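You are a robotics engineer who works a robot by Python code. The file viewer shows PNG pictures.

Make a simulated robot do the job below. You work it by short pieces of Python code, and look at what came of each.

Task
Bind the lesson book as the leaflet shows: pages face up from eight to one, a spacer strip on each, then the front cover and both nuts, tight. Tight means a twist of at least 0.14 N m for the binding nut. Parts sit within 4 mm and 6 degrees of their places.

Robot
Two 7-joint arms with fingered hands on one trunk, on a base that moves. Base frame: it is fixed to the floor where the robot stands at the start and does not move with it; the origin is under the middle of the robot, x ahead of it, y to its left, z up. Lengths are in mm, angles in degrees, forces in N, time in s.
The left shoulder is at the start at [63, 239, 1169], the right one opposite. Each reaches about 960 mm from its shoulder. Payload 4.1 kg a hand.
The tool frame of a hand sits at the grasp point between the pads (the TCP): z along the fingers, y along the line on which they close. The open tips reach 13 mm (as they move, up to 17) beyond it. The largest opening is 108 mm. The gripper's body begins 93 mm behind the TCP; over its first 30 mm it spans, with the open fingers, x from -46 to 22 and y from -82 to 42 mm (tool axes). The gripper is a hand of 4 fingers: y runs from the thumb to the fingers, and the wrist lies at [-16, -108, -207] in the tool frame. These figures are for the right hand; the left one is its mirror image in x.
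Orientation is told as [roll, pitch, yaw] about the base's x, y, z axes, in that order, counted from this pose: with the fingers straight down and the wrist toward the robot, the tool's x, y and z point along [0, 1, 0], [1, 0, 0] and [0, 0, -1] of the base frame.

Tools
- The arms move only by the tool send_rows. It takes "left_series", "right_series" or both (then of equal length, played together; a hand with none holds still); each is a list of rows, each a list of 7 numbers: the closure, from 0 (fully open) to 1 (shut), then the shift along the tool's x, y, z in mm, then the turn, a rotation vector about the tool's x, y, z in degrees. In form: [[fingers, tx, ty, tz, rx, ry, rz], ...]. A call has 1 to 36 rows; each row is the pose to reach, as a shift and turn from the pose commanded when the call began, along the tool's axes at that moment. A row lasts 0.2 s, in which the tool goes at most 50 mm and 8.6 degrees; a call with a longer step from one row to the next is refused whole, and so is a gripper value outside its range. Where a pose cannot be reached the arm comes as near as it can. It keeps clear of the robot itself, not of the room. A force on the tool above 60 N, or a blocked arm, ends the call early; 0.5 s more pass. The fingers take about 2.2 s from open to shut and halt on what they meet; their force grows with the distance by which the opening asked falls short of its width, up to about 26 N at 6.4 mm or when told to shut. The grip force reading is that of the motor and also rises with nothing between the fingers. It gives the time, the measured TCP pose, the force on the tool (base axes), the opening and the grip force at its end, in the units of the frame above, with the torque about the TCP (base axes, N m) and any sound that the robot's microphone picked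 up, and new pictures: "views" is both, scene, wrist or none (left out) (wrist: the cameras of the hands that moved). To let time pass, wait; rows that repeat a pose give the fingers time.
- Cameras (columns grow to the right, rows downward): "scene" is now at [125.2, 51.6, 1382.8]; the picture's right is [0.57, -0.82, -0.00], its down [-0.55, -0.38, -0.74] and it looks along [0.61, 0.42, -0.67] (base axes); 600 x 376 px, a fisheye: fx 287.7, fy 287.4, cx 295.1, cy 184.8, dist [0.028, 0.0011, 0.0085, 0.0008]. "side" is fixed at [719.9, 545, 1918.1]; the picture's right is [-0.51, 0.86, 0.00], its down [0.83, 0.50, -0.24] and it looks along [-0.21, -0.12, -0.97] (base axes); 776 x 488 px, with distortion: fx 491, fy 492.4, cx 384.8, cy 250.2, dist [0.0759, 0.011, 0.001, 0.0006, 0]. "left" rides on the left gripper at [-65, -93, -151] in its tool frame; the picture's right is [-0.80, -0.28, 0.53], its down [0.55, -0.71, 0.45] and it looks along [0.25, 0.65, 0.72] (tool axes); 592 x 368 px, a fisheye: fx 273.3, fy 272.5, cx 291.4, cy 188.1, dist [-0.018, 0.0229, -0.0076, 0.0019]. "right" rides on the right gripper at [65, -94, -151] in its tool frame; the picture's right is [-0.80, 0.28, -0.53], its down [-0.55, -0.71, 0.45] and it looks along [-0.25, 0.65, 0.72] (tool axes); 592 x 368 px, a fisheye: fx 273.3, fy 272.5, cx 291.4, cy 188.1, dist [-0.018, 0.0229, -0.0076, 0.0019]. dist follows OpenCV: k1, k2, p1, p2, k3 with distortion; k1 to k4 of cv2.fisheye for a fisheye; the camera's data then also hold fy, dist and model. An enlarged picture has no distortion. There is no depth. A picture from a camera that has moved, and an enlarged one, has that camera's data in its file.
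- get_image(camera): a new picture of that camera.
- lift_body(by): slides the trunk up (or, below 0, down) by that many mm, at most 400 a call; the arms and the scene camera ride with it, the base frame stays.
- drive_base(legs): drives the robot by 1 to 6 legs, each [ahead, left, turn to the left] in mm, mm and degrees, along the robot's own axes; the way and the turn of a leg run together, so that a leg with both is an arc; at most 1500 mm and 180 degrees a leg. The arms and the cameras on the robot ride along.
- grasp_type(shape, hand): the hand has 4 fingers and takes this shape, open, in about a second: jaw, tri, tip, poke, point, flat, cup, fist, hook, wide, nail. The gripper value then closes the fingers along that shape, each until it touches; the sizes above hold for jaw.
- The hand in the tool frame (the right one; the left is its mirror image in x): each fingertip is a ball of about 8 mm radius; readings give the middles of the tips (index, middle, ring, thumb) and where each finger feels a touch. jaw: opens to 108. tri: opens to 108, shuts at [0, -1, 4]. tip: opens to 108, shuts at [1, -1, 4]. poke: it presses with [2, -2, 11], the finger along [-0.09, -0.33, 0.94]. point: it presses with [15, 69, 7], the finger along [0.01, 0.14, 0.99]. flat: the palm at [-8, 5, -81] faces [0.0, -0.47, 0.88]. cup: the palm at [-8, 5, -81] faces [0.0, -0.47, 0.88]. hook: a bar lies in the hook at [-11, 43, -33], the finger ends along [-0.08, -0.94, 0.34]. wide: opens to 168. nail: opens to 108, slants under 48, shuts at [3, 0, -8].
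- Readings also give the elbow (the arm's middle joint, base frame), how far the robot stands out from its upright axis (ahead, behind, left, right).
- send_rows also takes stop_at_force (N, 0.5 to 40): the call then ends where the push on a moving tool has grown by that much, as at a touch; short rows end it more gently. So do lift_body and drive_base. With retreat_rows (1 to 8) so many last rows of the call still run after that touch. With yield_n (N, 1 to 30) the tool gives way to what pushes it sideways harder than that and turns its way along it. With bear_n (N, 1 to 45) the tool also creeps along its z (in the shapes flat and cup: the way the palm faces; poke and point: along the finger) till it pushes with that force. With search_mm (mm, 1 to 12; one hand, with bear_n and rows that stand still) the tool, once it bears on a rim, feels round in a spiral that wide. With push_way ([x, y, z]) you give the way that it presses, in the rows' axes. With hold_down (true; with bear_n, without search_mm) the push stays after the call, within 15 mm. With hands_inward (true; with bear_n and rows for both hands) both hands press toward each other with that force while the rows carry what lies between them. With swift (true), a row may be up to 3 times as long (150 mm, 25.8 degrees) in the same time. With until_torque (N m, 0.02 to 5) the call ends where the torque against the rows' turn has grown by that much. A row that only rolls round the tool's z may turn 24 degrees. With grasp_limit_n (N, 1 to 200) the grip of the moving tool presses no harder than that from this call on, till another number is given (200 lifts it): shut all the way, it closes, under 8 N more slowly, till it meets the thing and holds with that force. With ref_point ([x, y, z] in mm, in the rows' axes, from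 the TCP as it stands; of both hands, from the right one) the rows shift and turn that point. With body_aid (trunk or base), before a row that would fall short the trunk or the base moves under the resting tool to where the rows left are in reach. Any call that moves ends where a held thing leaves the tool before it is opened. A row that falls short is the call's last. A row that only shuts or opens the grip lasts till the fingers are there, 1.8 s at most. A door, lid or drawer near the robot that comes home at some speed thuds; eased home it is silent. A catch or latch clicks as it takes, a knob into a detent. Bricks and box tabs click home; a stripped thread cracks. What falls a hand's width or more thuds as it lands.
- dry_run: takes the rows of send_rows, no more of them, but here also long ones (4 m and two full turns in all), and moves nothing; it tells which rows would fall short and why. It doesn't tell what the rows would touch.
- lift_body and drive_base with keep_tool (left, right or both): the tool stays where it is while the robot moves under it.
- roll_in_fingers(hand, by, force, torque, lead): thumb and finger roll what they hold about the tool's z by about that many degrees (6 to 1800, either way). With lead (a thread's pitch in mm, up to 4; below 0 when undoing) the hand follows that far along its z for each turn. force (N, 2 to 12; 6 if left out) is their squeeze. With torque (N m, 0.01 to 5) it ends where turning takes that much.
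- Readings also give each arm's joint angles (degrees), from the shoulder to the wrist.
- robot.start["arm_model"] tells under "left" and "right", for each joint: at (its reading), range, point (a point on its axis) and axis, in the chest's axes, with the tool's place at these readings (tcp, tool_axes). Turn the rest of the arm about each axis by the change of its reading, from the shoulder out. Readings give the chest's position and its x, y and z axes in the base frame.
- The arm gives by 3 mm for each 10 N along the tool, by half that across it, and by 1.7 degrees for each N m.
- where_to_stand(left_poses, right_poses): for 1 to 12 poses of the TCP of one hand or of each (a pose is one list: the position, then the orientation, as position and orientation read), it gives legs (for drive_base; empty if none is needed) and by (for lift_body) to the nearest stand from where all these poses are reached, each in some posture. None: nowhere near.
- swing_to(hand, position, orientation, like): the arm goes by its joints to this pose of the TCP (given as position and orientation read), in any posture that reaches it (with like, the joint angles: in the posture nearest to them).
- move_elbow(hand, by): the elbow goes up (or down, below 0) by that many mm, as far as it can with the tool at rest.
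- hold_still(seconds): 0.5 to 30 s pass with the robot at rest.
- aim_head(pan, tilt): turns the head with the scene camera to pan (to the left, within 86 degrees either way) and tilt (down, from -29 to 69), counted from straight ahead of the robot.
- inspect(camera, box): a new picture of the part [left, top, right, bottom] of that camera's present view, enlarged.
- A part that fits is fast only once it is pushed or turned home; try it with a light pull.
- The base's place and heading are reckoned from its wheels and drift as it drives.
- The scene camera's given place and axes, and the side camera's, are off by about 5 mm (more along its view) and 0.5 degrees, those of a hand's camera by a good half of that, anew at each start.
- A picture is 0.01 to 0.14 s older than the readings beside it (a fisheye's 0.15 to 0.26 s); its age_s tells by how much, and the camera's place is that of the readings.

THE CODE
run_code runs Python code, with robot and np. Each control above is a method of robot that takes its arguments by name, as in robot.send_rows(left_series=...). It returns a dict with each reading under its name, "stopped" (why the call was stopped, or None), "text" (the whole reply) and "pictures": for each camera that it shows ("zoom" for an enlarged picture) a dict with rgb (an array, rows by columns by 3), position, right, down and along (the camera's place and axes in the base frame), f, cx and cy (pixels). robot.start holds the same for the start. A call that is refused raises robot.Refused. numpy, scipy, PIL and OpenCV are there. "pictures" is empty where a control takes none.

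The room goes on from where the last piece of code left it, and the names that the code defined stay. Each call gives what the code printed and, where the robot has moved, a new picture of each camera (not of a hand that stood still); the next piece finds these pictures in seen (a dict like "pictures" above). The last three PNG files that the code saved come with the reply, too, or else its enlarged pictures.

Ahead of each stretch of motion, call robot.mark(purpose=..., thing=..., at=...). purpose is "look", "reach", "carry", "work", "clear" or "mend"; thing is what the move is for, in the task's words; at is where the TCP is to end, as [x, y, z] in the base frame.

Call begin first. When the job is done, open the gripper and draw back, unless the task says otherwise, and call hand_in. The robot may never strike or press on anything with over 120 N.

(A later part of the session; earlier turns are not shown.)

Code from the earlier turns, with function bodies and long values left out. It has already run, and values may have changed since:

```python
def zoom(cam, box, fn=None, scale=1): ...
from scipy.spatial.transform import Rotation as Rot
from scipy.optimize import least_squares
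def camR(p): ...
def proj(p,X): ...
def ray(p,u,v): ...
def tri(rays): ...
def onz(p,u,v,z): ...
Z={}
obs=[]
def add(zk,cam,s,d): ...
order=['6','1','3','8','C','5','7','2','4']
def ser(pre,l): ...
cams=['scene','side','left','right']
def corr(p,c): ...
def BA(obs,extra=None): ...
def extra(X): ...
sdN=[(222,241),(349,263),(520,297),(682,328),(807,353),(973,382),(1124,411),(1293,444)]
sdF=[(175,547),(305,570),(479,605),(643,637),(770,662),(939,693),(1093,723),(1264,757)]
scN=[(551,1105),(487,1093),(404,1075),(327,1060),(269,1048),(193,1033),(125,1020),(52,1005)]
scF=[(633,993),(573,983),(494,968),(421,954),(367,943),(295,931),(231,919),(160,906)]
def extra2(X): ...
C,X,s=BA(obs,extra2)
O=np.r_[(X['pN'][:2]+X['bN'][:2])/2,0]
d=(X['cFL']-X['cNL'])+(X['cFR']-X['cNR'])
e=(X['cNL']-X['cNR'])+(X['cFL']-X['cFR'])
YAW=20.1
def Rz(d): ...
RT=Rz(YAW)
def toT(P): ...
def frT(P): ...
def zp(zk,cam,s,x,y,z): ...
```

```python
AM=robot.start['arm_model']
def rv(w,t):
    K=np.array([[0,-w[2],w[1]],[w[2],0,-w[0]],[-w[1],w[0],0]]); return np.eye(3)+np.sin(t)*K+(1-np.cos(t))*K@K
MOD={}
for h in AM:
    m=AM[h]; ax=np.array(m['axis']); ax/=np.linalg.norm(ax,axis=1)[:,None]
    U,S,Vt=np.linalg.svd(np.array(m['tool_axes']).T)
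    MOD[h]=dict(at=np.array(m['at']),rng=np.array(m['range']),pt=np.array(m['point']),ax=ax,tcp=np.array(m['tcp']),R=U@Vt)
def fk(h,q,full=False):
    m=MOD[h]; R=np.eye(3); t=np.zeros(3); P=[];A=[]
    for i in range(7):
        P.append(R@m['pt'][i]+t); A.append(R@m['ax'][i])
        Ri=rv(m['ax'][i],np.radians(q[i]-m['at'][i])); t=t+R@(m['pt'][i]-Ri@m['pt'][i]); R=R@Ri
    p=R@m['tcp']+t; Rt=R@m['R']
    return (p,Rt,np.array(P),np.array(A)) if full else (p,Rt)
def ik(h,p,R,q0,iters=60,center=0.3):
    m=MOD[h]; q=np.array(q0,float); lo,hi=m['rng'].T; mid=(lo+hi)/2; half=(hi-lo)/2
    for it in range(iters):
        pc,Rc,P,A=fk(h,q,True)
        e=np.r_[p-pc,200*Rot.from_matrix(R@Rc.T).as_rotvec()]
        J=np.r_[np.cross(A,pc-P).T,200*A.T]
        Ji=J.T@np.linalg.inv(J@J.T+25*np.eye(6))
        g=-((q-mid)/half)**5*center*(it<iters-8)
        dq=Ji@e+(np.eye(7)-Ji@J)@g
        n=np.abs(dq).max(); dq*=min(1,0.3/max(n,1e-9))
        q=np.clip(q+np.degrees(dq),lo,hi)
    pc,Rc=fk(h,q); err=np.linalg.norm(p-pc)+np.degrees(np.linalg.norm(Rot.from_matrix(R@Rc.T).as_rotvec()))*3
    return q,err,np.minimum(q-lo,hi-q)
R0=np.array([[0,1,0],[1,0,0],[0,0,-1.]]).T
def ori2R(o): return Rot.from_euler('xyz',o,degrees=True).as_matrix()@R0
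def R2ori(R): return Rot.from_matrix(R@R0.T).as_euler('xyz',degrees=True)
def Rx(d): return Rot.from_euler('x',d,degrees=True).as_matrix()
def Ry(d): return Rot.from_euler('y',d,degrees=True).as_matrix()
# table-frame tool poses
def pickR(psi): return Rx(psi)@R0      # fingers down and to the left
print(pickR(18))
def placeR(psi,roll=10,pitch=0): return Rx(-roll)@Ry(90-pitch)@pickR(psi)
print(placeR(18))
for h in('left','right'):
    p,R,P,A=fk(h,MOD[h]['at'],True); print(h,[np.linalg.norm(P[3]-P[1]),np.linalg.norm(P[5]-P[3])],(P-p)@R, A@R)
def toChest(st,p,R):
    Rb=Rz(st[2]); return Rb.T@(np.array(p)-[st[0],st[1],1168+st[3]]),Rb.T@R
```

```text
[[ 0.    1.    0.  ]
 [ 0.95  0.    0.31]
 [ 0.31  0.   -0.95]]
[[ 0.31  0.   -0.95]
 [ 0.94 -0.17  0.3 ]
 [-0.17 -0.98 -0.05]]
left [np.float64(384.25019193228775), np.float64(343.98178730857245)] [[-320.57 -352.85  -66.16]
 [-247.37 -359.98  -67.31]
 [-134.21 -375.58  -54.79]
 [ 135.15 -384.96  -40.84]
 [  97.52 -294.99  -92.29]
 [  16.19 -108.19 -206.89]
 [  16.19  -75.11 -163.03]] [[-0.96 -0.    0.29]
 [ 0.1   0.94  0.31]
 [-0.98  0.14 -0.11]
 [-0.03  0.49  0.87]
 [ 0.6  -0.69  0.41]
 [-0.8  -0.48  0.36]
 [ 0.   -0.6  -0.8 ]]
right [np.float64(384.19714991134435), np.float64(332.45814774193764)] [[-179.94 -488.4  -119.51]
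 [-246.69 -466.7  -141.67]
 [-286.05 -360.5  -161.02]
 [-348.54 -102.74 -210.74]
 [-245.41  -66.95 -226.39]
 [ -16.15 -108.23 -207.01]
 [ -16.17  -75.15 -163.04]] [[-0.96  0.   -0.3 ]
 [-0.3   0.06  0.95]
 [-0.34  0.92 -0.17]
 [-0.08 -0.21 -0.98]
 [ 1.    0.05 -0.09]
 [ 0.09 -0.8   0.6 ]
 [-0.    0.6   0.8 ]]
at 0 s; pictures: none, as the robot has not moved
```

```python
import time
rng=np.random.default_rng(0)
def sols(h,st,p,R,n=10):
    m=MOD[h]; lo,hi=m['rng'].T; out=[]
    pc,Rc=toChest(st,p,R)
    for i in range(n):
        q,err,mg=ik(h,pc,Rc,lo+(hi-lo)*rng.uniform(.15,.85,7),iters=50)
        if err<2: out.append((mg.min(),q))
    out.sort(key=lambda x:-x[0]); return out
def elbowT(h,st,q):
    p,R,P,A=fk(h,q,True); return Rz(st[2])@P[3]+[st[0],st[1],1168+st[3]]
t0=time.time()
psi=18
for st in [(-410,-150,0,0),(-410,-150,0,150),(-410,-200,25,100),(-410,-250,45,100),(-410,-250,45,200),(-410,-350,45,100)]:
    print('stand',st)
    for nm,p,R in [('place',(90,-140,855),placeR(psi)),('pick4',(383,-415,916),pickR(psi)),('pick6',(-32,-415,916),pickR(psi))]:
        so=sols('right',st,p,R,8)
        seenq=[]
        for mg,q in so:
            if any(np.abs(q-x).max()<25 for x in seenq): continue
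            seenq.append(q); print('  ',nm,round(mg),q.round(),elbowT('right',st,q).round())
print(time.time()-t0)
```

```text
stand (-410, -150, 0, 0)
   place 15 [  75.   21.  -96.   45.  -46.  100. -125.] [  48. -410. 1085.]
   pick4 59 [ 56.  52. -50.  85.  61. -55.  48.] [ -41. -627. 1079.]
   pick4 28 [ 48.  14.   8.  78.  24. -87.  13.] [ -22. -443.  949.]
   pick4 25 [  96.   57. -122.   86.   78.  -14.   72.] [ -10. -593. 1273.]
   pick4 14 [  67.   56.  -67.   62.  -89.   43. -158.] [ -27. -628. 1141.]
   pick6 1 [  -3.   85.   -2.  143. -120.   57. -115.] [-321. -773. 1128.]
stand (-410, -150, 0, 150)
   place 11 [  63.    2.  -70.   27.  105. -104.   57.] [   4. -307. 1146.]
   pick4 69 [ 59.  49. -78.  74.  60. -29.  57.] [ -29. -608. 1221.]
   pick4 52 [ 40.  29. -23.  70.  42. -58.  27.] [ -64. -532. 1084.]
   pick4 35 [ 41.  12.   6.  66.  23. -69.   7.] [ -57. -436. 1057.]
   pick4 16 [ 78.  -7. 122.  70. 145.  62. 111.] [  26. -284. 1211.]
   pick4 15 [ 73.  -8.  92.  55. -30. -64. -39.] [  23. -292. 1194.]
   pick6 11 [ -13.   -5.   33.  133. -144.   95.  161.] [-401. -371.  939.]
   pick6 11 [  -5.   72.  -23.  133. -144.   47. -118.] [-337. -753. 1188.]
   pick6 4 [  4.  79. -62. 140.  -7. -45. 101.] [-311. -762. 1222.]
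   pick6 1 [-20.  42. -19. 143.  20. -66.  46.] [-442. -635. 1037.]
stand (-410, -200, 25, 100)
   place 29 [  54.   45.  -84.   60.  -53.   86. -120.] [ 115. -445. 1126.]
   place 28 [ 52.  46. -69.  82. 119. -87.  84.] [ 113. -457. 1127.]
   pick4 46 [ 11.  47.   1.  98.  41. -68.  40.] [ -39. -598. 1020.]
   pick4 45 [ 39.  86. -71.  99.  40. -25.  90.] [  21. -669. 1257.]
   pick4 45 [ 15.  73. -30.  99.  48. -44.  65.] [ -13. -674. 1155.]
   pick4 27 [ 65.   4.  91.  87. -24. -85. -42.] [  77. -223. 1112.]
   pick4 24 [ 34.  10.  46.  93.   8. -91.  -5.] [   1. -348.  973.]
stand (-410, -250, 45, 100)
   place 40 [  40.   66.  -78.   75.  -47.   75. -118.] [ 169. -457. 1154.]
   place 40 [ 37.  67. -62.  94. 124. -75.  85.] [ 168. -467. 1158.]
   place 10 [ 78.  -0. 134.  96.  83. 105. 159.] [  32.  -58. 1165.]
   pick4 40 [  21.  107.  -69.   90. -100.    6. -114.] [  93. -616. 1357.]
   pick4 36 [-28.  71.  10. 108.  43. -44.  70.] [  -1. -690. 1159.]
   pick4 36 [-15.  47.  25. 108.  41. -68.  44.] [ -31. -618. 1019.]
   pick4 35 [ -31.   89.    3.   87. -102.   24. -130.] [  47. -675. 1269.]
   pick4 23 [ 60.  19. 103.  97. -23. -92. -49.] [ 121. -196. 1107.]
stand (-410, -250, 45, 200)
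   place 36 [  32.   53.  -71.   57.  -54.   79. -125.] [ 138. -426. 1172.]
   place 30 [ 25.  51. -45.  79. 107. -85.  81.] [ 117. -447. 1148.]
   place 8 [  61.   -0.  121.   55.  -73. -107.   12.] [  24. -113. 1166.]
   pick4 47 [-19.  80. -25.  94.  17. -21. 105.] [  45. -666. 1290.]
   pick4 47 [   1.   91.  -44.   81. -117.   10. -107.] [  96. -627. 1355.]
   pick4 46 [-10.  35.  25.  98.  34. -61.  33.] [ -56. -566. 1064.]
   pick4 46 [-20.  59.   2.  98.  36. -40.  63.] [ -17. -658. 1177.]
   pick4 3 [ 62.  22. 138.  96. 161.  79.  98.] [ 124. -205. 1204.]
   pick6 1 [-65.   6.   1. 143.   4. -41.  43.] [-453. -603. 1179.]
   pick6 1 [152. 131. 121. 143. 142.  71. -33.] [  21. -672. 1351.]
stand (-410, -350, 45, 100)
   place 35 [ 41.  54. -57.  85. 119. -80.  93.] [ 165. -491. 1115.]
   place 31 [  40.   51.  -63.   63.  -58.   84. -109.] [ 157. -483. 1096.]
   pick4 44 [   2.   94.  -27.   94. -120.   31. -103.] [ 101. -721. 1278.]
   pick4 39 [  39.  100.  -73.   95. -125.   24.  -89.] [ 122. -689. 1331.]
   pick4 34 [-13.  75.  -9. 110.  34. -49.  87.] [  54. -749. 1164.]
   pick4 31 [ 66.   8. 102. 100. -27. -84. -44.] [  78. -223. 1121.]
   pick4 22 [ 32.   7.  60. 105.  -1. -93.  -4.] [   7. -353.  958.]
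1.4992120265960693
at 0 s; pictures: none, as the robot has not moved
```

```python
from scipy.spatial.transform import Slerp
def interp(wps,step=40,astep=10):
    out=[wps[0]]
    for (p0,Ra),(p1,Rb) in zip(wps[:-1],wps[1:]):
        p0=np.array(p0,float);p1=np.array(p1,float)
        w=Rot.from_matrix(Rb@Ra.T).as_rotvec(); n=int(max(1,np.ceil(np.linalg.norm(p1-p0)/step),np.ceil(np.degrees(np.linalg.norm(w))/astep)))
        for i in range(1,n+1): out.append((p0+(p1-p0)*i/n,Rot.from_rotvec(w*i/n).as_matrix()@Ra))
    return out
def follow(h,st,wps,q0,step=80,astep=20):
    q=np.array(q0,float); worst=999; qs=[]
    for i,(p,R) in enumerate(interp(wps,step,astep)):
        q,err,mg=ik(h,*toChest(st,p,R),q,iters=30 if i==0 else 14)
        worst=min(worst,mg.min()-max(0,err-1)*2); qs.append(q)
    return worst,np.array(qs)
stripR=Rz(-90)@R0
def evalst(st,psi=18):
    pl=((90,-140,850),placeR(psi)); up=((110,-170,930),placeR(psi))
    ws=[]
    for a in(-32,383):
        w,qs=follow('right',st,[pl,up,((a,-415,1075),pickR(psi)),((a,-415,916),pickR(psi))],[50,45,-80,60,-53,86,-120]); ws.append(w)
    w,qs=follow('left',st,[((30,366,815),stripR),((30,366,880),stripR),((40,0,880),stripR),((40,0,815),stripR)],[30,40,20,80,84,-60,0]); ws.append(w)
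    return ws
t0=time.time(); res=[]
for b in(-220,-150,-80,-10):
  for hd in(5,15,25,35):
    for lf in(0,80,160):
        st=(-425,b,hd,lf); w=evalst(st); res.append((min(w),st,np.round(w)))
res.sort(key=lambda x:-x[0])
for r in res[:20]: print(r)
print(time.time()-t0)
```

```text
(np.float64(0.9472322291175033), (-425, -80, 5, 0), array([ 6.,  1., 15.]))
(np.float64(-8.48883568995985), (-425, -80, 15, 80), array([-6., -8., 28.]))
(np.float64(-30.179006994374717), (-425, -80, 5, 80), array([  5., -30.,  20.]))
(np.float64(-78.61507632667065), (-425, -80, 15, 0), array([-79.,   3.,  23.]))
(np.float64(-83.47379113738006), (-425, -150, 5, 80), array([-83.,  10.,  20.]))
(np.float64(-83.92721168212594), (-425, -150, 5, 160), array([-84., -20.,  28.]))
(np.float64(-84.48869770433087), (-425, -150, 5, 0), array([-84.,  12.,  15.]))
(np.float64(-87.15454689109993), (-425, -10, 5, 0), array([  0., -87.,  14.]))
(np.float64(-104.56378768124125), (-425, -80, 5, 160), array([ -22., -105.,   28.]))
(np.float64(-111.86849668383377), (-425, -150, 25, 80), array([-112.,   14.,   26.]))
(np.float64(-119.92291658417268), (-425, -10, 15, 80), array([-120., -114.,   27.]))
(np.float64(-139.05078491276976), (-425, -10, 5, 80), array([  -5., -139.,   20.]))
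(np.float64(-145.79170023916873), (-425, -10, 15, 0), array([-146.,  -70.,   22.]))
(np.float64(-146.4983503658289), (-425, -150, 15, 0), array([-146.,   16.,   23.]))
(np.float64(-193.6772042655686), (-425, -150, 25, 0), array([-194.,   15.,   25.]))
(np.float64(-195.82230232331804), (-425, -150, 15, 80), array([-196.,   14.,   28.]))
(np.float64(-204.83189558741475), (-425, -220, 5, 0), array([-205.,   11.,   17.]))
(np.float64(-205.4685211237208), (-425, -220, 5, 80), array([-205.,   11.,   22.]))
(np.float64(-208.41342358648467), (-425, -150, 15, 160), array([-208.,    7.,   29.]))
(np.float64(-214.33477194127914), (-425, -220, 5, 160), array([-214., -122.,   26.]))
4.478096008300781
at 0 s; pictures: none, as the robot has not moved
```

```python
def evalst(st,psi=18,show=False):
    pl=((90,-140,850),placeR(psi)); up=((100,-160,930),placeR(psi))
    ws=[]
    q0=[50,45,-80,60,-53,86,-120]
    paths=[[pl,up,((-10,-220,975),pickR(psi)),((-32,-415,960),pickR(psi)),((-32,-415,916),pickR(psi))],
           [pl,up,((150,-200,1040),Ry(60)@pickR(psi)),((383,-415,1075),pickR(psi)),((383,-415,916),pickR(psi))],
           [pl,up,((120,-200,1040),Ry(60)@pickR(psi)),((175,-415,1075),pickR(psi)),((175,-415,916),pickR(psi))]]
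    for pa in paths:
        w,qs=follow('right',st,pa,q0,50,12); ws.append(w)
        if show: print(qs.round()[::2])
    w,qs=follow('left',st,[((30,366,815),stripR),((30,366,880),stripR),((40,0,880),stripR),((40,0,815),stripR)],[30,40,20,80,84,-60,0]); ws.append(w)
    if show: print(qs.round())
    return ws
t0=time.time(); res=[]
for a in (-425,-460):
 for b in(-220,-150,-80,-10,60):
  for hd in(-5,5,15,25,35):
    for lf in(-60,0,80,160):
        st=(a,b,hd,lf); w=evalst(st); res.append((round(min(w),1),st,np.round(w)))
res.sort(key=lambda x:-x[0])
for r in res[:25]: print(r)
print(time.time()-t0)
evalst(res[0][1],show=True)
```

```text
(np.float64(0.7), (-425, -150, -5, -60), array([1., 5., 5., 6.]))
(np.float64(0.0), (-460, -150, 5, -60), array([ 0.,  6.,  6., 20.]))
(np.float64(-10.7), (-460, -150, 5, 80), array([-11., -11., -11.,  27.]))
(np.float64(-14.5), (-425, -80, -5, -60), array([  2., -14.,   5.,   6.]))
(np.float64(-17.3), (-425, -150, -5, 0), array([-17.,   6.,   6.,   8.]))
(np.float64(-19.9), (-425, -150, 5, 160), array([-20., -20., -20.,  28.]))
(np.float64(-23.2), (-460, -80, 5, -60), array([  2., -23.,   5.,  20.]))
(np.float64(-26.8), (-460, -150, 15, 160), array([-27., -15.,  -6.,  27.]))
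(np.float64(-30.3), (-425, -150, -5, 80), array([-30., -30., -30.,  13.]))
(np.float64(-35.1), (-425, -80, -5, 0), array([  1., -35.,   6.,   8.]))
(np.float64(-35.5), (-460, -150, 5, 0), array([-35.,   6.,   7.,  22.]))
(np.float64(-43.8), (-460, -80, 5, 0), array([  0., -44.,   7.,  21.]))
(np.float64(-45.7), (-425, -220, -5, -60), array([-46.,   3.,   3.,   9.]))
(np.float64(-49.2), (-460, -150, -5, -60), array([-49., -49., -49.,  13.]))
(np.float64(-57.0), (-460, -220, 5, -60), array([-57.,   5.,   5.,  19.]))
(np.float64(-63.9), (-425, -10, 5, -60), array([-40., -64.,   7.,  13.]))
(np.float64(-67.2), (-460, -220, 5, 0), array([-67.,   4.,   4.,  21.]))
(np.float64(-68.5), (-460, -220, 15, 160), array([-68., -68., -68.,  17.]))
(np.float64(-86.7), (-425, -10, 5, 0), array([-87., -86.,   7.,  14.]))
(np.float64(-87.8), (-425, -80, -5, 80), array([  2., -88.,   4.,  13.]))
(np.float64(-89.9), (-460, -10, 15, -60), array([-43., -90., -60.,  28.]))
(np.float64(-90.1), (-425, -80, 5, -60), array([-90.,   3.,  10.,  13.]))
(np.float64(-90.2), (-460, -80, 15, -60), array([-90.,   0.,  10.,  28.]))
(np.float64(-94.4), (-460, -80, -5, -60), array([-30., -94., -30.,  12.]))
(np.float64(-95.9), (-460, -80, 5, 80), array([  1., -96.,   8.,  26.]))
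37.10461497306824
[[  82.   13.  -99.   36.  -41.  107. -128.]
 [  89.   19. -100.   42.  -36.  110. -125.]
 [  94.   34.  -94.   72.  -49.   88. -118.]
 [  97.   46.  -89.   96.  -67.   73. -106.]
 [ 101.   54.  -86.  117.  -88.   64.  -89.]
 [ 105.   58.  -83.  139. -114.   67.  -66.]
 [  95.   80.  -80.  143. -112.   59.  -83.]
 [  83.  102.  -79.  141. -103.   45. -111.]]
[[  82.   13.  -99.   36.  -41.  107. -128.]
 [  89.   19. -100.   42.  -36.  110. -125.]
 [  97.   30.  -95.   53.  -42.  100. -130.]
 [ 100.   38.  -89.   55.  -52.   93. -137.]
 [  98.   43.  -84.   53.  -63.   85. -145.]
 [  95.   47.  -77.   51.  -73.   74. -154.]
 [  90.   50.  -69.   47.  -80.   61. -164.]
 [  82.   49.  -67.   51.  -83.   55. -163.]
 [  76.   48.  -67.   52.  -86.   49. -163.]]
[[  82.   13.  -99.   36.  -41.  107. -128.]
 [  89.   19. -100.   42.  -36.  110. -125.]
 [  96.   33.  -94.   60.  -43.   97. -126.]
 [  99.   47.  -87.   74.  -55.   86. -128.]
 [  97.   64.  -80.   88.  -71.   74. -131.]
 [  90.   79.  -73.  100.  -84.   57. -135.]
 [  83.   78.  -74.  103.  -91.   50. -131.]
 [  77.   76.  -77.  104. -100.   43. -127.]]
[[ -7.  81.   7. 100. 118. -85. -79.]
 [ -9.  87.  14. 100. 124. -88. -77.]
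 [ -6.  86.  11. 112. 122. -81. -67.]
 [  2.  85.   3. 121. 119. -74. -55.]
 [ 14.  82.  -8. 129. 112. -70. -43.]
 [ 26.  76. -20. 135. 104. -69. -30.]
 [ 36.  68. -30. 138.  94. -69. -17.]
 [ 31.  66. -37. 136.  86. -65. -21.]]
at 0 s; pictures: none, as the robot has not moved
```

```python
def evalR(st,psi=18,show=False):
    pl=((90,-140,850),placeR(psi)); up=((100,-160,930),placeR(psi))
    ws=[]
    q0=[50,45,-80,60,-53,86,-120]
    paths=[[pl,up,((20,-220,975),Ry(20)@pickR(psi)),((-32,-300,960),pickR(psi)),((-32,-415,950),pickR(psi)),((-32,-415,916),pickR(psi))],
           [pl,up,((150,-200,1040),Ry(60)@pickR(psi)),((383,-415,1075),pickR(psi)),((383,-415,916),pickR(psi))]]
    for pa in paths:
        w,qs=follow('right',st,pa,q0,60,15); ws.append(w)
        if show: print(qs.round()[::2])
    return ws
def wristT(p,R,h='right'): return np.array(p)+R@np.array([-16 if h=='right' else 16,-108,-207])
def shT(st,h): return Rz(st[2])@np.array([70,-237 if h=='right' else 237,10])+[st[0],st[1],1168+st[3]]
W=[wristT((90,-140,850),placeR(18)),wristT((-32,-415,950),pickR(18)),wristT((-32,-300,960),pickR(18)),wristT((383,-415,1075),pickR(18))]
print(W)
t0=time.time(); res=[]
for a in (-425,-470,-520):
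 for b in range(-300,200,60):
  for hd in range(-10,70,10):
    for lf in(-60,0,80,160,240):
        st=(a,b,hd,lf); d=[np.linalg.norm(w-shT(st,'right')) for w in W]
        if min(d)<350 or max(d)>715: continue
        w=evalR(st); res.append((round(min(w),1),st,np.round(w),np.round(d)))
res.sort(key=lambda x:-x[0])
print(len(res))
for r in res[:30]: print(r)
print(time.time()-t0)
```

```text
[array([ 281.92, -199.23,  970.11]), array([-140.  , -494.18, 1141.92]), array([-140.  , -379.18, 1151.92]), array([ 275.  , -494.18, 1266.92])]
55
(np.float64(-336.0), (-425, 0, 30, 240), array([-321., -336.]), array([693., 439., 354., 632.]))
(np.float64(-381.5), (-425, 0, 60, 160), array([-381., -343.]), array([611., 480., 374., 638.]))
(np.float64(-415.2), (-425, 0, 50, 240), array([-411., -415.]), array([664., 486., 391., 635.]))
(np.float64(-441.9), (-470, -60, 60, 240), array([-402., -442.]), array([685., 475., 384., 647.]))
(np.float64(-443.0), (-425, -60, 60, 240), array([-443., -340.]), array([652., 469., 376., 613.]))
(np.float64(-469.9), (-470, 0, 60, 160), array([-349., -470.]), array([646., 487., 382., 671.]))
(np.float64(-497.9), (-425, 120, 30, 80), array([-498., -396.]), array([619., 471., 361., 684.]))
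(np.float64(-521.8), (-520, 0, 50, 160), array([-384., -522.]), array([690., 467., 370., 696.]))
(np.float64(-540.9), (-470, 60, 40, 160), array([-541., -448.]), array([670., 478., 376., 686.]))
(np.float64(-572.1), (-425, 0, 60, 240), array([-458., -572.]), array([662., 518., 420., 652.]))
(np.float64(-602.1), (-470, 0, 50, 160), array([ -24., -602.]), array([649., 453., 352., 656.]))
(np.float64(-609.6), (-425, 60, 40, 160), array([-591., -610.]), array([634., 468., 364., 651.]))
(np.float64(-643.5), (-425, 120, 40, 80), array([-644., -592.]), array([606., 498., 386., 687.]))
(np.float64(-644.6), (-425, 120, 40, 160), array([-645., -608.]), array([648., 522., 415., 691.]))
(np.float64(-672.2), (-425, 60, 50, 80), array([-672., -497.]), array([583., 474., 361., 657.]))
(np.float64(-709.0), (-425, 120, 40, 0), array([-709., -401.]), array([572., 485., 372., 693.]))
(np.float64(-738.1), (-470, 60, 50, 80), array([-660., -738.]), array([620., 481., 371., 690.]))
(np.float64(-742.2), (-470, 60, 50, 0), array([-742., -540.]), array([587., 468., 357., 696.]))
(np.float64(-757.5), (-470, 0, 60, 80), array([-758., -484.]), array([604., 460., 350., 667.]))
(np.float64(-768.9), (-520, 0, 60, 0), array([-764., -769.]), array([615., 460., 351., 711.]))
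(np.float64(-778.4), (-425, 60, 50, 160), array([-775., -778.]), array([626., 499., 392., 661.]))
(np.float64(-783.5), (-470, 60, 20, 160), array([-229., -784.]), array([711., 445., 355., 699.]))
(np.float64(-807.3), (-425, 120, 10, 160), array([  11., -807.]), array([708., 473., 377., 712.]))
(np.float64(-811.6), (-425, 60, 60, 0), array([-812., -481.]), array([549., 500., 385., 682.]))
(np.float64(-815.6), (-470, 60, 60, 0), array([-816., -787.]), array([588., 506., 393., 713.]))
(np.float64(-817.5), (-425, 120, 50, 0), array([-817., -779.]), array([568., 520., 406., 706.]))
(np.float64(-824.9), (-520, 0, 40, 160), array([  15., -825.]), array([703., 443., 352., 693.]))
(np.float64(-830.5), (-425, 120, 20, 160), array([  10., -830.]), array([681., 480., 379., 695.]))
(np.float64(-831.8), (-470, 60, 30, 160), array([  16., -832.]), array([687., 457., 360., 688.]))
(np.float64(-835.8), (-470, 60, 50, -60), array([-836., -386.]), array([569., 468., 357., 706.]))
5.165639162063599
at 0 s; pictures: none, as the robot has not moved
```

```python
def bfk(h,Q):
    m=MOD[h]; N=len(Q); R=np.tile(np.eye(3),(N,1,1)); t=np.zeros((N,3)); P=np.zeros((N,7,3)); A=np.zeros((N,7,3))
    for i in range(7):
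        w=m['ax'][i]; K=np.array([[0,-w[2],w[1]],[w[2],0,-w[0]],[-w[1],w[0],0]])
        P[:,i]=R@m['pt'][i]+t; A[:,i]=R@w
        th=np.radians(Q[:,i]-m['at'][i])[:,None,None]
        Ri=np.eye(3)+np.sin(th)*K+(1-np.cos(th))*(K@K)
        t=t+np.einsum('nij,nj->ni',R,m['pt'][i]-Ri@m['pt'][i]); R=R@Ri
    return R@m['tcp']+t,R@m['R'],P,A
def bik(h,p,R,Q,iters=40,center=0.0):
    m=MOD[h]; lo,hi=m['rng'].T; Q=Q.copy(); mid=(lo+hi)/2
    for it in range(iters):
        pc,Rc,P,A=bfk(h,Q)
        e=np.c_[p-pc,200*Rot.from_matrix(R@Rc.transpose(0,2,1)).as_rotvec()]
        J=np.concatenate([np.cross(A,pc[:,None]-P),200*A],2).transpose(0,2,1)
        Ji=J.transpose(0,2,1)@np.linalg.inv(J@J.transpose(0,2,1)+60*np.eye(6))
        dq=np.einsum('nij,nj->ni',Ji,e)
        if center and it<iters-4:
            mg=np.minimum(Q-lo,hi-Q); w=np.exp(-(mg-mg.min(1,keepdims=True))/8); g=-np.sign(Q-mid)*w/w.sum(1,keepdims=True)*center
            dq+=g-np.einsum('nij,nj->ni',Ji@J,g)
        n=np.abs(dq).max(1,keepdims=True); dq*=np.minimum(1,0.35/np.maximum(n,1e-9))
        Q=np.clip(Q+np.degrees(dq),lo,hi)
    pc,Rc,P,A=bfk(h,Q); err=np.linalg.norm(p-pc,axis=1)+3*np.degrees(np.linalg.norm(Rot.from_matrix(R@Rc.transpose(0,2,1)).as_rotvec(),axis=1))
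    return Q,err,np.minimum(Q-lo,hi-Q).min(1)
def bchest(ST,p,R):
    Rb=Rot.from_euler('z',ST[:,2:3],degrees=True).as_matrix().transpose(0,2,1)
    return np.einsum('nij,nj->ni',Rb,np.array(p)-np.c_[ST[:,0],ST[:,1],1168+ST[:,3]]),Rb@R
def bestmargin(h,ST,p,R,n=12,fam=None):
    lo,hi=MOD[h]['rng'].T
    S=np.repeat(ST,n,0); pc,Rc=bchest(S,p,R)
    Q=(lo+(hi-lo)*rng.uniform(.15,.85,(len(S),7))) if fam is None else np.clip(np.array(fam)+rng.normal(0,25,(len(S),7)),lo,hi)
    Q,err,mg=bik(h,pc,Rc,Q,45,0.15)
    sc=np.where(err<1.5,mg,-err)
    if fam is not None: sc=np.where(Q[:,5]*fam[5]>0,sc,-99)
    sc=sc.reshape(-1,n); i=sc.argmax(1); return sc.max(1),Q.reshape(-1,n,7)[np.arange(len(ST)),i]
ST=np.array([(a,b,hd,lf) for a in(-425,-470,-520) for b in range(-360,200,60) for hd in range(-20,70,10) for lf in(-120,-60,0,80,160,240)],float)
t0=time.time()
famP=[55,35,-80,55,-53,90,-120]; famK=[50,70,-60,110,-110,45,-110]
m1,q1=bestmargin('right',ST,(90,-140,850),placeR(18),4,famP); keep=m1>8; ST=ST[keep]; m1=m1[keep]; q1=q1[keep]; print(len(ST))
m2,q2=bestmargin('right',ST,(-32,-415,940),pickR(18),6,famK)
m3,q3=bestmargin('right',ST,(383,-415,1075),pickR(18),6,famK)
m4,q4=bestmargin('right',ST,(-32,-300,960),pickR(18),6,famK)
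sc=np.minimum(np.minimum(m1,m2),m3)
for i in np.argsort(-sc)[:25]: print(ST[i],round(m1[i]),round(m2[i]),round(m3[i]),round(m4[i]),q1[i].round(),q2[i].round(),q3[i].round())
print(time.time()-t0)
```

```text
799
[-470. -240.   40.  240.] 14 12 24 -18 [  47.   33. -122.   16.  -10.   90. -150.] [ -54.   29.   20.  130. -147.   42. -141.] [   5.   91.  -30.   74.  -85.   26. -148.]
[-425. -180.   30.  240.] 29 11 22 4 [  48.   34. -103.   31.  -36.   84. -143.] [ -55.   39.   15.  129. -144.   35. -141.] [  17.   87.  -37.   78.  -88.   28. -150.]
[-425. -120.   10.  160.] 21 12 10 -16 [  62.   21. -114.   26.  -35.   94. -144.] [ -35.   74.    3.  132. -137.   38. -123.] [  52.   69.  -49.   65.  -91.   47. -162.]
[-425. -240.   30.  240.] 18 10 41 -69 [  51.   25. -117.   20.  -21.   86. -144.] [ -49.   29.   12.  134. -151.   46. -143.] [  47.   90.  -73.   82.  -95.   23. -131.]
[-425. -120.   20.  160.] 29 9 12 -30 [  57.   39. -104.   45.  -41.   86. -138.] [ -57.   69.   19.  133. -140.   31. -121.] [  31.   80.  -31.   72.  -91.   46. -160.]
[-425. -120.   20.  240.] 9 18 8 9 [  49.   22. -108.   11.  -37.   95. -152.] [ -48.   59.    7.  123. -142.   29. -132.] [  28.   75.  -36.   68.  -90.   38. -164.]
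[-520. -180.   30.   80.] 21 8 8 -41 [  63.   44. -111.   37.  -28.   94. -140.] [ -44.   48.   39.  136. -122.   63. -140.] [  38.   83.  -31.   58.  -87.   54. -164.]
[-425. -300.   40.  240.] 27 7 51 -10 [  48.   34. -105.   29.  -27.   81. -139.] [ -53.   11.   17.  137. -154.   49. -152.] [   6.   91.  -27.   88. -109.   32. -121.]
[-520. -180.   20.    0.] 14 8 7 -8 [  75.   34. -119.   34.  -23.  101. -138.] [ -36.   78.   35.  136. -115.   59. -120.] [  67.   72.  -49.   49.  -89.   61. -165.]
[-520. -240.   20. -120.] 12 7 11 4 [  88.   35. -121.   41.  -16.  103. -130.] [ -17.   93.   38.  137.  -99.   72. -106.] [  86.   68.  -59.   42.  -89.   70. -161.]
[-470. -120.   20.   80.] 24 10 7 -31 [  66.   42. -109.   47.  -35.   91. -138.] [ -44.   51.   36.  134. -116.   59. -149.] [  46.   79.  -37.   62.  -87.   54. -165.]
[-470. -120.   20.  -60.] 23 7 7 -28 [  80.   54. -113.   65.  -31.   92. -130.] [ -34.   58.   58.  137. -100.   82. -142.] [  63.   82.  -41.   57.  -86.   68. -165.]
[-425. -120.    0.   80.] 16 6 8 -28 [  73.   13. -119.   27.  -30.   99. -141.] [  12.   96.  -33.  138. -133.   38. -105.] [  71.   57.  -61.   56.  -87.   52. -164.]
[-425. -120.   10.   80.] 25 6 12 -77 [  70.   32. -111.   48.  -36.   90. -135.] [ -43.   79.   22.  138. -125.   42. -124.] [  57.   71.  -47.   67.  -91.   55. -160.]
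[-470. -180.   40.  160.] 33 6 12 -58 [  46.   56.  -95.   51.  -37.   82. -138.] [ -60.   23.   38.  133. -124.   49. -160.] [ -11.   76.   20.   73. -100.   54. -160.]
[-470. -120.   30.    0.] 29 6 7 -145 [  68.   65. -106.   70.  -35.   86. -131.] [ -48.   37.   63.  138. -103.   77. -155.] [  21.   88.   -2.   64.  -90.   66. -165.]
[-470. -180.   60.  -60.] 37 7 6 -182 [  39.  105.  -91.   92.  -27.   78. -135.] [ -50.    9.  107.  137.  -90.  100. -165.] [ -47.   73.   84.   70. -103.   85. -166.]
[-425. -240.   40.  240.] 34 6 38 -92 [  42.   42.  -92.   38.  -40.   80. -138.] [ -60.   25.   18.  133. -150.   38. -142.] [   5.   99.  -39.   85.  -89.   17. -134.]
[-425. -120.    0. -120.] 17 9 6 5 [  94.   29. -118.   58.  -23.   98. -130.] [ -15.   95.   32.  135.  -90.   61. -128.] [  87.   56.  -53.   45.  -89.   73. -166.]
[-425. -120.   20.   80.] 31 6 13 -198 [  65.   48. -105.   61.  -39.   84. -131.] [ -54.   50.   38.  138. -116.   53. -148.] [  35.   83.  -28.   73.  -90.   54. -159.]
[-520. -180.   30. -120.] 19 8 6 2 [  84.   61. -116.   62.  -25.   96. -128.] [ -36.   65.   69.  136.  -96.   88. -129.] [  66.   85.  -35.   47.  -93.   76. -166.]
[-470. -120.   30. -120.] 23 8 5 -21 [  81.   73. -110.   79.  -32.   92. -125.] [ -43.   52.   82.  136.  -89.   92. -143.] [  46.   94.  -19.   56.  -88.   76. -167.]
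[-520. -180.   20.  -60.] 14 5 6 1 [  81.   40. -117.   43.  -24.  101. -134.] [  23.  135.  -44.  139. -110.   18.  -95.] [  75.   72.  -51.   45.  -88.   66. -166.]
[-470. -120.   20. -120.] 21 9 5 1 [  87.   57. -114.   69.  -28.   94. -127.] [ -34.   66.   66.  135.  -92.   85. -137.] [  71.   80.  -39.   51.  -91.   76. -167.]
[-470. -180.   60. -120.] 32 8 5 -52 [  12.  111.  -58.   94.  -26.   83. -131.] [ -55.   18.  113.  136.  -83.  103. -155.] [ -47.   78.   92.   65. -105.   91. -167.]
3.688931941986084
at 0 s; pictures: none, as the robot has not moved
```

```python
ST=np.array([(a,b,hd,lf) for a in(-410,-430) for b in range(-330,-90,30) for hd in range(10,50,5) for lf in(120,160,200,240)],float)
m1,q1=bestmargin('right',ST,(90,-140,850),placeR(18),4,famP); keep=m1>15; ST=ST[keep]; m1=m1[keep]; q1=q1[keep]; print(len(ST))
m2,q2=bestmargin('right',ST,(-32,-415,938),pickR(18),8,famK)
m3,q3=bestmargin('right',ST,(383,-415,1075),pickR(18),6,famK)
mA,qA=bestmargin('left',ST,(30,366,815),Rz(-90)@R0,10)
mB,qB=bestmargin('left',ST,(30,366,815),Rz(90)@R0,10)
mC,qC=bestmargin('left',ST,(40,0,815),Rz(90)@R0,10)
sc=np.minimum(np.minimum(m1,m2),m3)
for i in np.argsort(-sc)[:30]: print(ST[i],[round(x[i]) for x in(m1,m2,m3,mA,mB,mC)],q2[i].round(),qB[i].round(),qC[i].round())
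```

```text
372
[-410. -150.   20.  240.] [17, 18, 18, 42, 37, 10] [ -47.   47.    9.  126. -141.   36. -144.] [  63.   39. -107.   67. -127.   66.  -43.] [ 14. -13. -29.  78. 139. 104. -82.]
[-410. -180.   25.  240.] [26, 14, 26, -15, 36, 22] [ -51.   42.   11.  130. -146.   38. -140.] [ 44.  37. -84.  75.  28. -79. 134.] [  67.   -1. -107.   57. -121.   86.  -28.]
[-430. -150.   25.  240.] [19, 15, 14, -13, 39, 17] [ -51.   47.   12.  125. -141.   33. -140.] [  65.   30. -106.   57. -125.   65.  -50.] [  64.   -6. -100.   50. -127.   89.  -33.]
[-430. -210.   30.  240.] [21, 14, 29, -59, 41, 19] [ -51.   30.   16.  130. -144.   43. -149.] [  64.   26. -104.   44. -123.   59.  -63.] [  65.   -4. -101.   50. -129.   86.  -38.]
[-430. -150.   20.  200.] [24, 14, 16, 42, 39, 25] [ -47.   53.   12.  130. -139.   40. -136.] [  67.   41. -106.   70. -125.   68.  -46.] [  72.    2. -106.   62. -115.   89.  -24.]
[-410. -120.   15.  200.] [26, 16, 13, 49, 37, 26] [ -45.   56.   11.  128. -134.   37. -143.] [  66.   46. -107.   80. -127.   71.  -36.] [  74.    3. -111.   67. -109.   87.  -15.]
[-410. -210.   25.  240.] [20, 12, 36, -34, 38, 25] [ -48.   32.   12.  132. -147.   45. -148.] [  63.   35. -106.   56. -126.   60.  -55.] [  68.    2. -108.   60. -120.   84.  -28.]
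[-410. -120.   20.  200.] [30, 12, 13, 41, 38, 21] [ -54.   57.   14.  129. -136.   32. -138.] [  68.   40. -108.   76. -126.   71.  -39.] [  73.   -2. -109.   63. -112.   88.  -20.]
[-410. -150.   15.  200.] [25, 12, 19, 46, 35, 30] [ -41.   57.    7.  132. -142.   42. -134.] [  63.   49. -104.   78. -129.   70.  -41.] [  74.    7. -112.   70. -109.   85.  -15.]
[-410. -150.   25.  240.] [29, 12, 18, 27, 38, 18] [ -54.   46.   12.  126. -142.   32. -142.] [  65.   32. -107.   62. -126.   65.  -47.] [  65.   -5. -104.   55. -124.   89.  -29.]
[-410. -210.   30.  240.] [31, 12, 36, -46, 39, 20] [ -54.   35.   12.  132. -150.   39. -139.] [ 45.  30. -80.  66.  25. -76. 125.] [  67.   -3. -105.   55. -125.   85.  -33.]
[-410. -120.   10.  200.] [15, 16, 12, 52, 36, 30] [ -37.   59.    5.  128. -135.   40. -142.] [  63.   52. -107.   84. -128.   71.  -33.] [  74.    8. -113.   72. -107.   85.  -11.]
[-430. -180.   30.  240.] [26, 11, 21, -44, 40, 16] [ -55.   39.   15.  128. -143.   35. -142.] [  65.   25. -105.   48. -124.   62.  -59.] [  63.   -7.  -98.   48. -132.   88.  -38.]
[-410. -150.   20.  200.] [30, 11, 20, 44, 38, 25] [ -50.   55.   12.  133. -143.   38. -132.] [  67.   43. -107.   74. -126.   69.  -43.] [  74.    2. -110.   66. -112.   87.  -20.]
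[-430. -180.   20.  200.] [21, 11, 22, 35, 39, 28] [ -42.   38.   15.  133. -139.   51. -149.] [  66.   42. -105.   67. -125.   66.  -49.] [  74.    5. -110.   65. -113.   85.  -24.]
[-430. -240.   35.  240.] [25, 11, 38, -99, 43, 19] [ -54.   27.   16.  133. -150.   43. -144.] [ 52.  20. -86.  48.  32. -67. 120.] [  57.   -3. -104.   66.   43.  -92.  153.]
[-430. -120.   20.  160.] [29, 13, 11, 46, 22, 3] [ -52.   52.   23.  131. -127.   41. -147.] [ 18.   2. -10.  81. -32. -93.  82.] [  18.  -20.  -43.   69.  -35. -112.  114.]
[-410. -120.   20.  240.] [24, 16, 11, 46, 37, 17] [ -50.   60.    6.  125. -146.   27. -129.] [  64.   37. -108.   69. -127.   68.  -40.] [  71.   -6. -115.   55. -109.   83.  -22.]
[-410. -120.   15.  160.] [29, 11, 14, 53, 39, 27] [ -49.   63.   15.  133. -134.   38. -134.] [  69.   50. -107.   86. -125.   74.  -36.] [  80.    4. -113.   73. -103.   86.  -13.]
[-430. -180.   30.  200.] [32, 11, 22, -25, 41, 18] [ -55.   32.   23.  132. -135.   44. -152.] [  69.   29. -105.   56. -123.   65.  -57.] [  71.   -5. -103.   55. -121.   88.  -34.]
[-430. -120.   15.  160.] [25, 12, 11, 50, 23, 27] [ -45.   69.   12.  132. -136.   37. -127.] [ 15.   1.  -3.  84. -34. -92.  79.] [  80.    4. -112.   69. -103.   86.  -16.]
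[-430. -150.   25.  200.] [30, 11, 16, 36, 40, 19] [ -55.   61.   13.  132. -150.   33. -117.] [  68.   34. -106.   65. -124.   68.  -49.] [  72.   -4. -105.   57. -117.   89.  -29.]
[-430. -120.   10.  120.] [23, 10, 11, 53, 37, 30] [ -36.   64.   16.  134. -126.   49. -138.] [  69.   59. -103.   91. -124.   78.  -38.] [  85.   11. -114.   79.  -97.   85.  -11.]
[-410. -120.   10.  160.] [25, 10, 13, 55, 38, 30] [ -37.   76.    3.  134. -141.   37. -118.] [  67.   56. -107.   90. -126.   74.  -33.] [  80.    9. -114.   78. -102.   85.   -9.]
[-410. -240.   30.  240.] [26, 10, 47, -62, 40, 24] [ -51.   25.   13.  134. -150.   46. -148.] [ 32.  18. -41.  55.  -2. -75. 100.] [  66.    1. -104.   58. -127.   85.  -34.]
[-430. -120.   25.  120.] [32, 10, 12, 45, 22, 20] [ -56.   38.   37.  134. -117.   51. -159.] [ 58.  42. -90.  97.  40. -93. 143.] [  83.   -3. -106.   66. -106.   91.  -24.]
[-430. -270.   40.  240.] [31, 10, 48, -126, 26, 14] [ -56.   17.   18.  134. -150.   44. -149.] [  60.    8. -109.   28.   55.  -53.  115.] [  65.   -9.  -99.   42. -133.   81.  -49.]
[-430. -120.   15.  120.] [27, 10, 12, 51, 39, 29] [ -42.   50.   26.  134. -122.   54. -150.] [  73.   51. -107.   87. -122.   76.  -39.] [  86.    6. -113.   75.  -98.   86.  -15.]
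[-410. -240.   35.  240.] [35, 10, 47, -82, 46, 19] [ -56.   22.   16.  134. -148.   42. -149.] [ 51.  24. -87.  56.  31. -69. 122.] [  65.   -4. -101.   53. -131.   85.  -40.]
[-430. -270.   35.  240.] [21, 10, 50, -106, 39, 21] [ -50.   16.   17.  134. -150.   49. -152.] [ 52.  19. -85.  41.  34. -62. 115.] [ 52.   0. -96.  66.  33. -94. 146.]
at 0 s; pictures: none, as the robot has not moved
```

```python
p1=zoom('left',[340,255,375,290],'s1.png',1.5)
p2=zoom('scene',[160,100,245,160],'s2.png',1.5)
p3=zoom('right',[245,130,385,350],'s3.png',1.5)
print(p1['f'],np.linalg.norm(p1['position']-X['pN']), (X['pN']-p1['position'])@p1['along'])
```

```text
2208.4 427.7720770644507 394.7960790778327
at 0 s; pictures: s1.png, s2.png, s3.png
```

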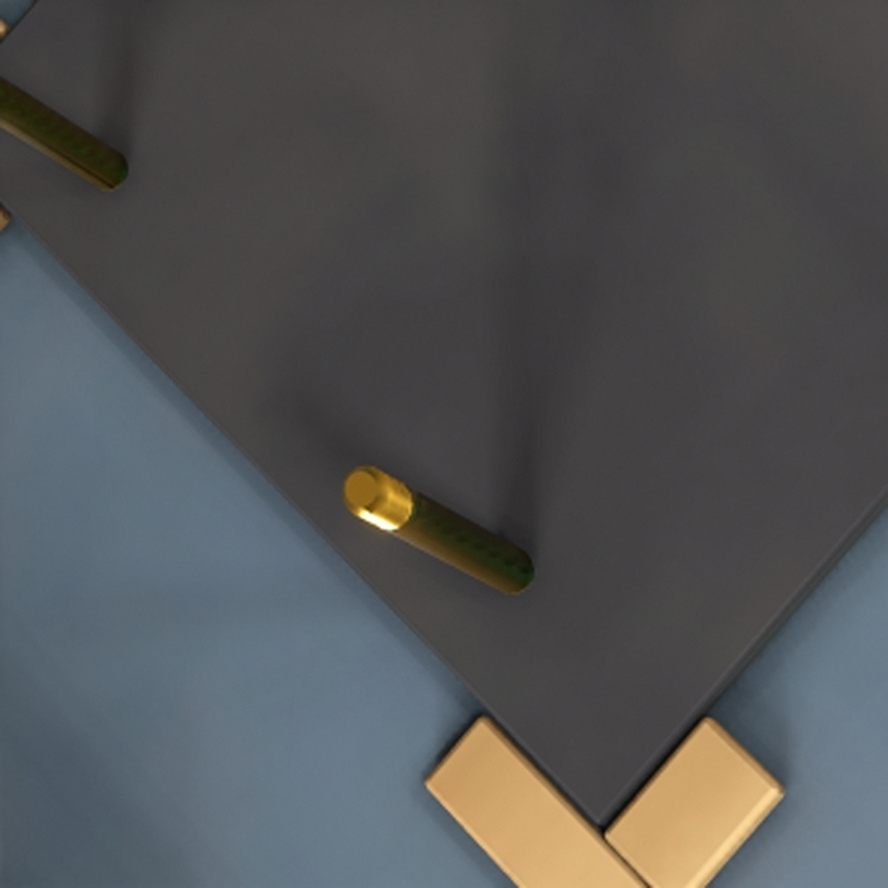

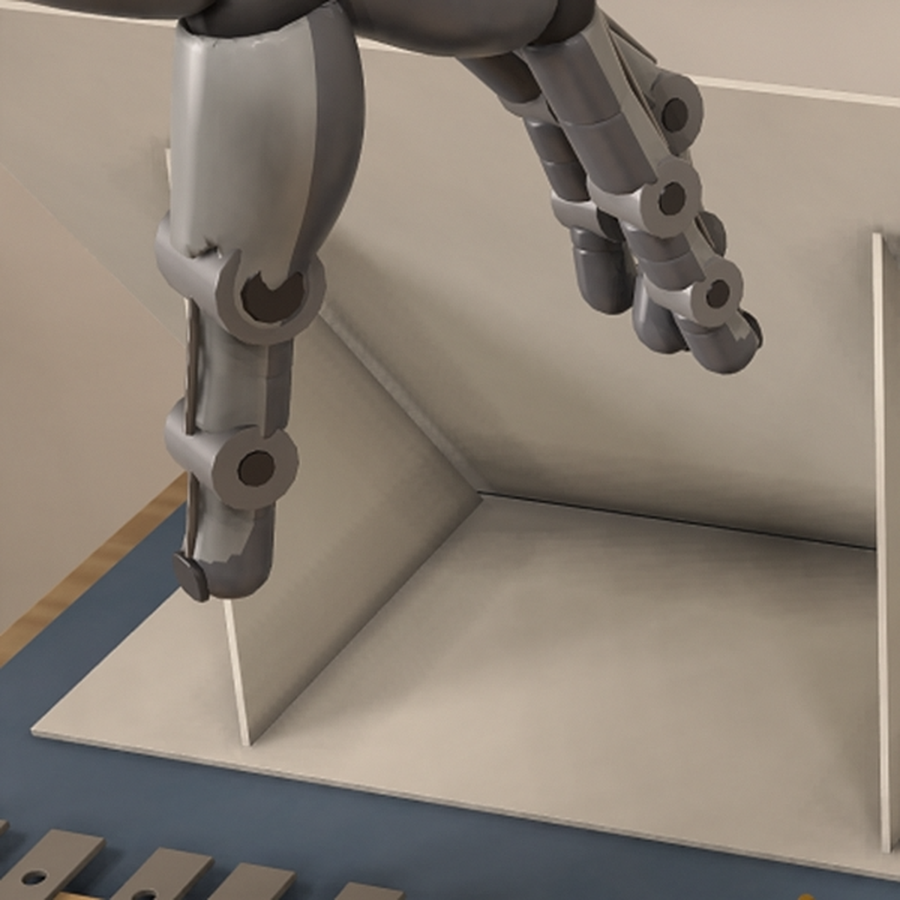

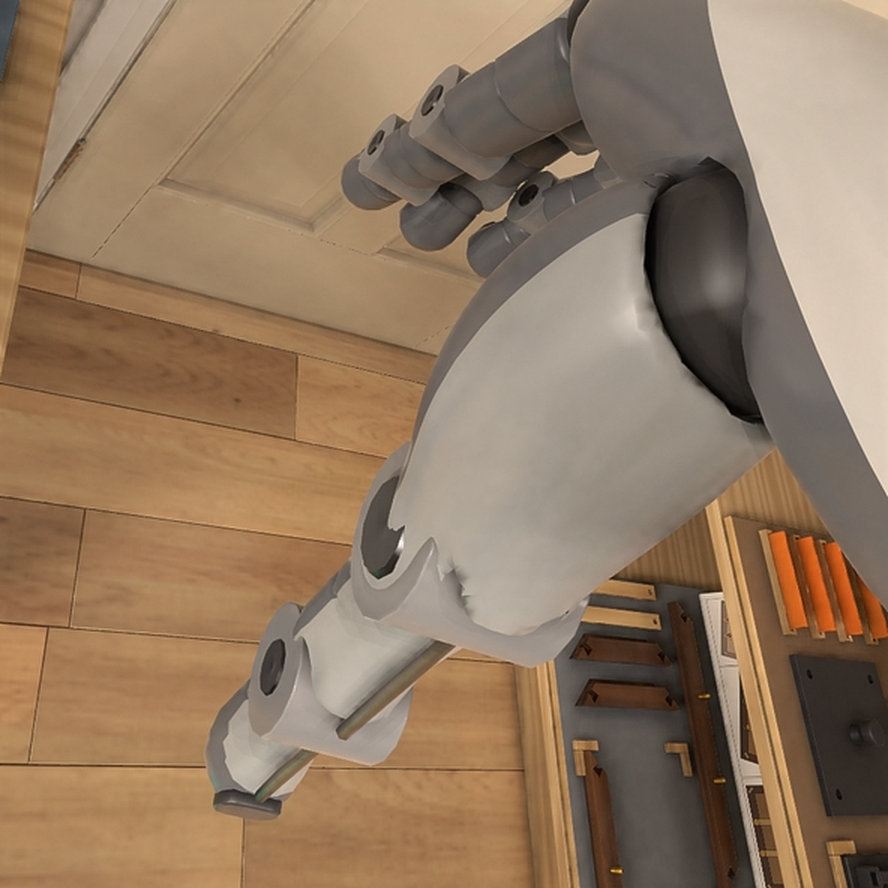

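```python
STAND=(-420,-145,18,200)
tgt=frT([STAND[0],STAND[1],0])[:2]; hd=YAW+STAND[2]
leg=Rz(hd).T@np.r_[tgt-[1.5,1.9],0]; print(tgt,leg)
robot.mark(purpose='reach',thing='page 8',at=[float(v) for v in frT([123,-405,917])])
r=robot.lift_body(by=200); print(r['stopped'])
r=robot.drive_base(legs=[[0,0,float(hd-0.1)],[float(leg[0]),float(leg[1]),0]])
print(r['text']); last=r
```

```text
[122.03 242.59] [243.36 115.04   0.  ]
None
time_s: 7.6
left_position: [157.2, 896.0, 1301.6]
left_orientation: [-0.1, 0.1, 38.1]
left_contact_force: [-0.4, -0.7, 0.2]
left_ft_torque: [0.0, 0.01, 0.01]
left_opening: 107.9
left_gripper_force: 0.1
left_shape: jaw
left_fingertips: [[-9.3, 61.2, 3.6], [10.2, 62.2, 3.9], [27.9, 61.7, 0.6], [7.7, -60.6, 1.9]]
left_joint angles: [-18.8, 82.3, 47.0, 136.6, 84.1, -85.0, 36.7]
left_elbow: [-231.4, 759.9, 1341.1]
right_position: [554.6, 608.3, 1248.1]
right_orientation: [-0.1, 0.1, 38.1]
right_contact_force: [0.4, 0.1, -0.3]
right_ft_torque: [-0.03, 0.01, 0.0]
right_opening: 107.8
right_gripper_force: 0.1
right_shape: jaw
right_fingertips: [[8.4, 60.7, 4.0], [-10.1, 62.0, 4.2], [-29.2, 61.0, -0.5], [-6.9, -61.0, 2.0]]
right_joint angles: [93.6, 39.4, -66.8, 106.7, -115.4, 92.6, -95.1]
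right_elbow: [691.6, 267.2, 1459.6]
trunk travel left (down, up): [-876.0, 64.0]
robot x, y, heading: [122.8, 250.1, 38.2]
stands out: [643.0, 289.0, 696.0, 392.0]
chest position: [126.2, 253.9, 1369.0]
chest axes: [[0.7865, 0.6176, -0.0032], [-0.6176, 0.7865, -0.0019], [0.0013, 0.0035, 1.0]]
head pan, tilt: [34.6, 42.1]
at 8 s; pictures: scene, right, left, side
```

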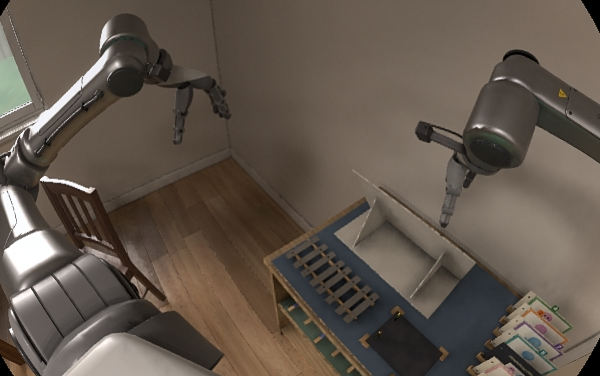

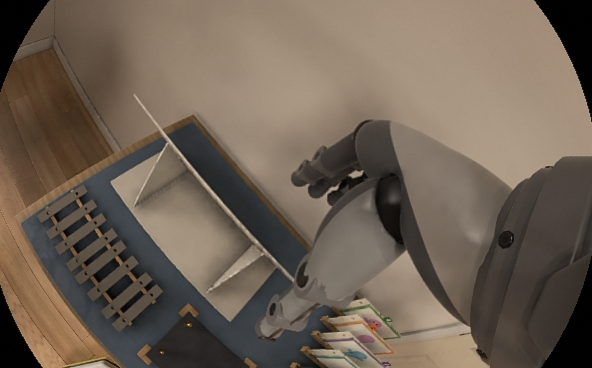

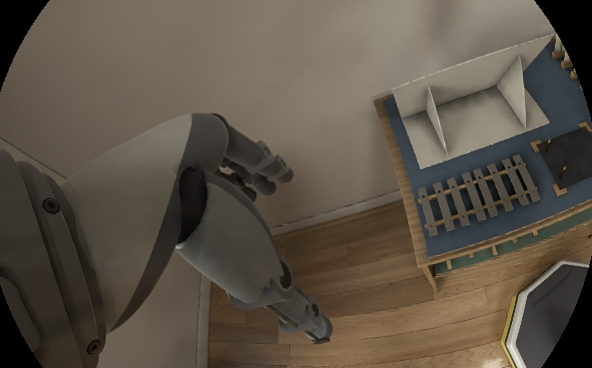

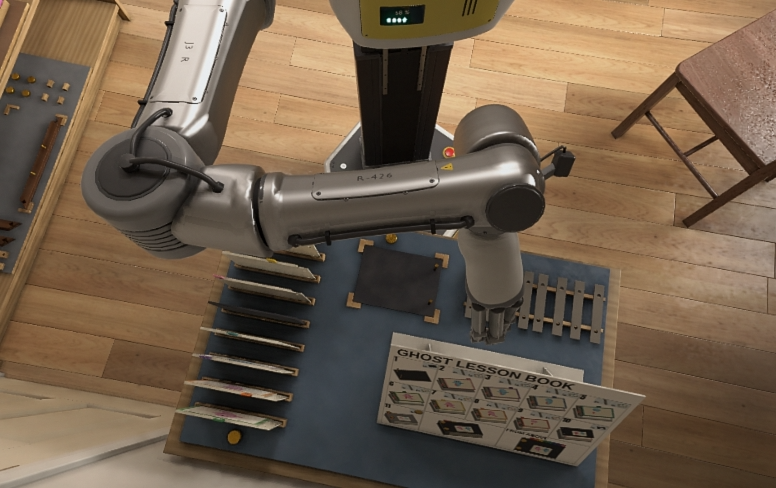

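```python
robot.mark(purpose='look',thing='back cover with posts',at=[554.6,608.3,1248.1])
r=robot.aim_head(pan=-14,tilt=58); last=r
sc=r['pictures']['scene']; print({a:b for a,b in sc.items() if a!='rgb'})
def pic(cam): return robot.get_image(camera=cam)['pictures'][cam]
def zoomat(cam,Pts,margin,fn=None,scale=1,base=None):
    b=base if base is not None else pic(cam)
    uv=proj(b,Pts); H,W=b['rgb'].shape[:2]
    box=[max(0,uv[:,0].min()-margin),max(0,uv[:,1].min()-margin),min(W,uv[:,0].max()+margin),min(H,uv[:,1].max()+margin)]
    return zoom(cam,[int(round(x)) for x in box],fn,scale)
jig=np.array([X[k] for k in('jNL','jNR','jFL','jFR','pN','pF','nut1')])
Z['sc2_jig']=zoomat('scene',jig,6,'s1.png',2)
Z['sc2_r']=zoomat('scene',[X[k] for k in('TL6','TR6','TL4','TR4','L6')],8,'s2.png',2)
Z['sc2_s']=zoomat('scene',[X[k] for k in('sN0','sF0','sN7','sF7')],12,'s3.png',2)
```

```text
{'position': array([ 229.2,  313.1, 1561.4]), 'right': array([ 0.41, -0.91,  0.  ]), 'down': array([-0.78, -0.35, -0.53]), 'along': array([ 0.48,  0.21, -0.85]), 'f': 287.7, 'cx': 295.1, 'cy': 184.8, 'fy': 287.4, 'dist': array([0.03, 0.  , 0.01, 0.  ]), 'model': 'fisheye', 'age_s': 0.236}
at 9 s; pictures: scene, side, s1.png, s2.png, s3.png
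```

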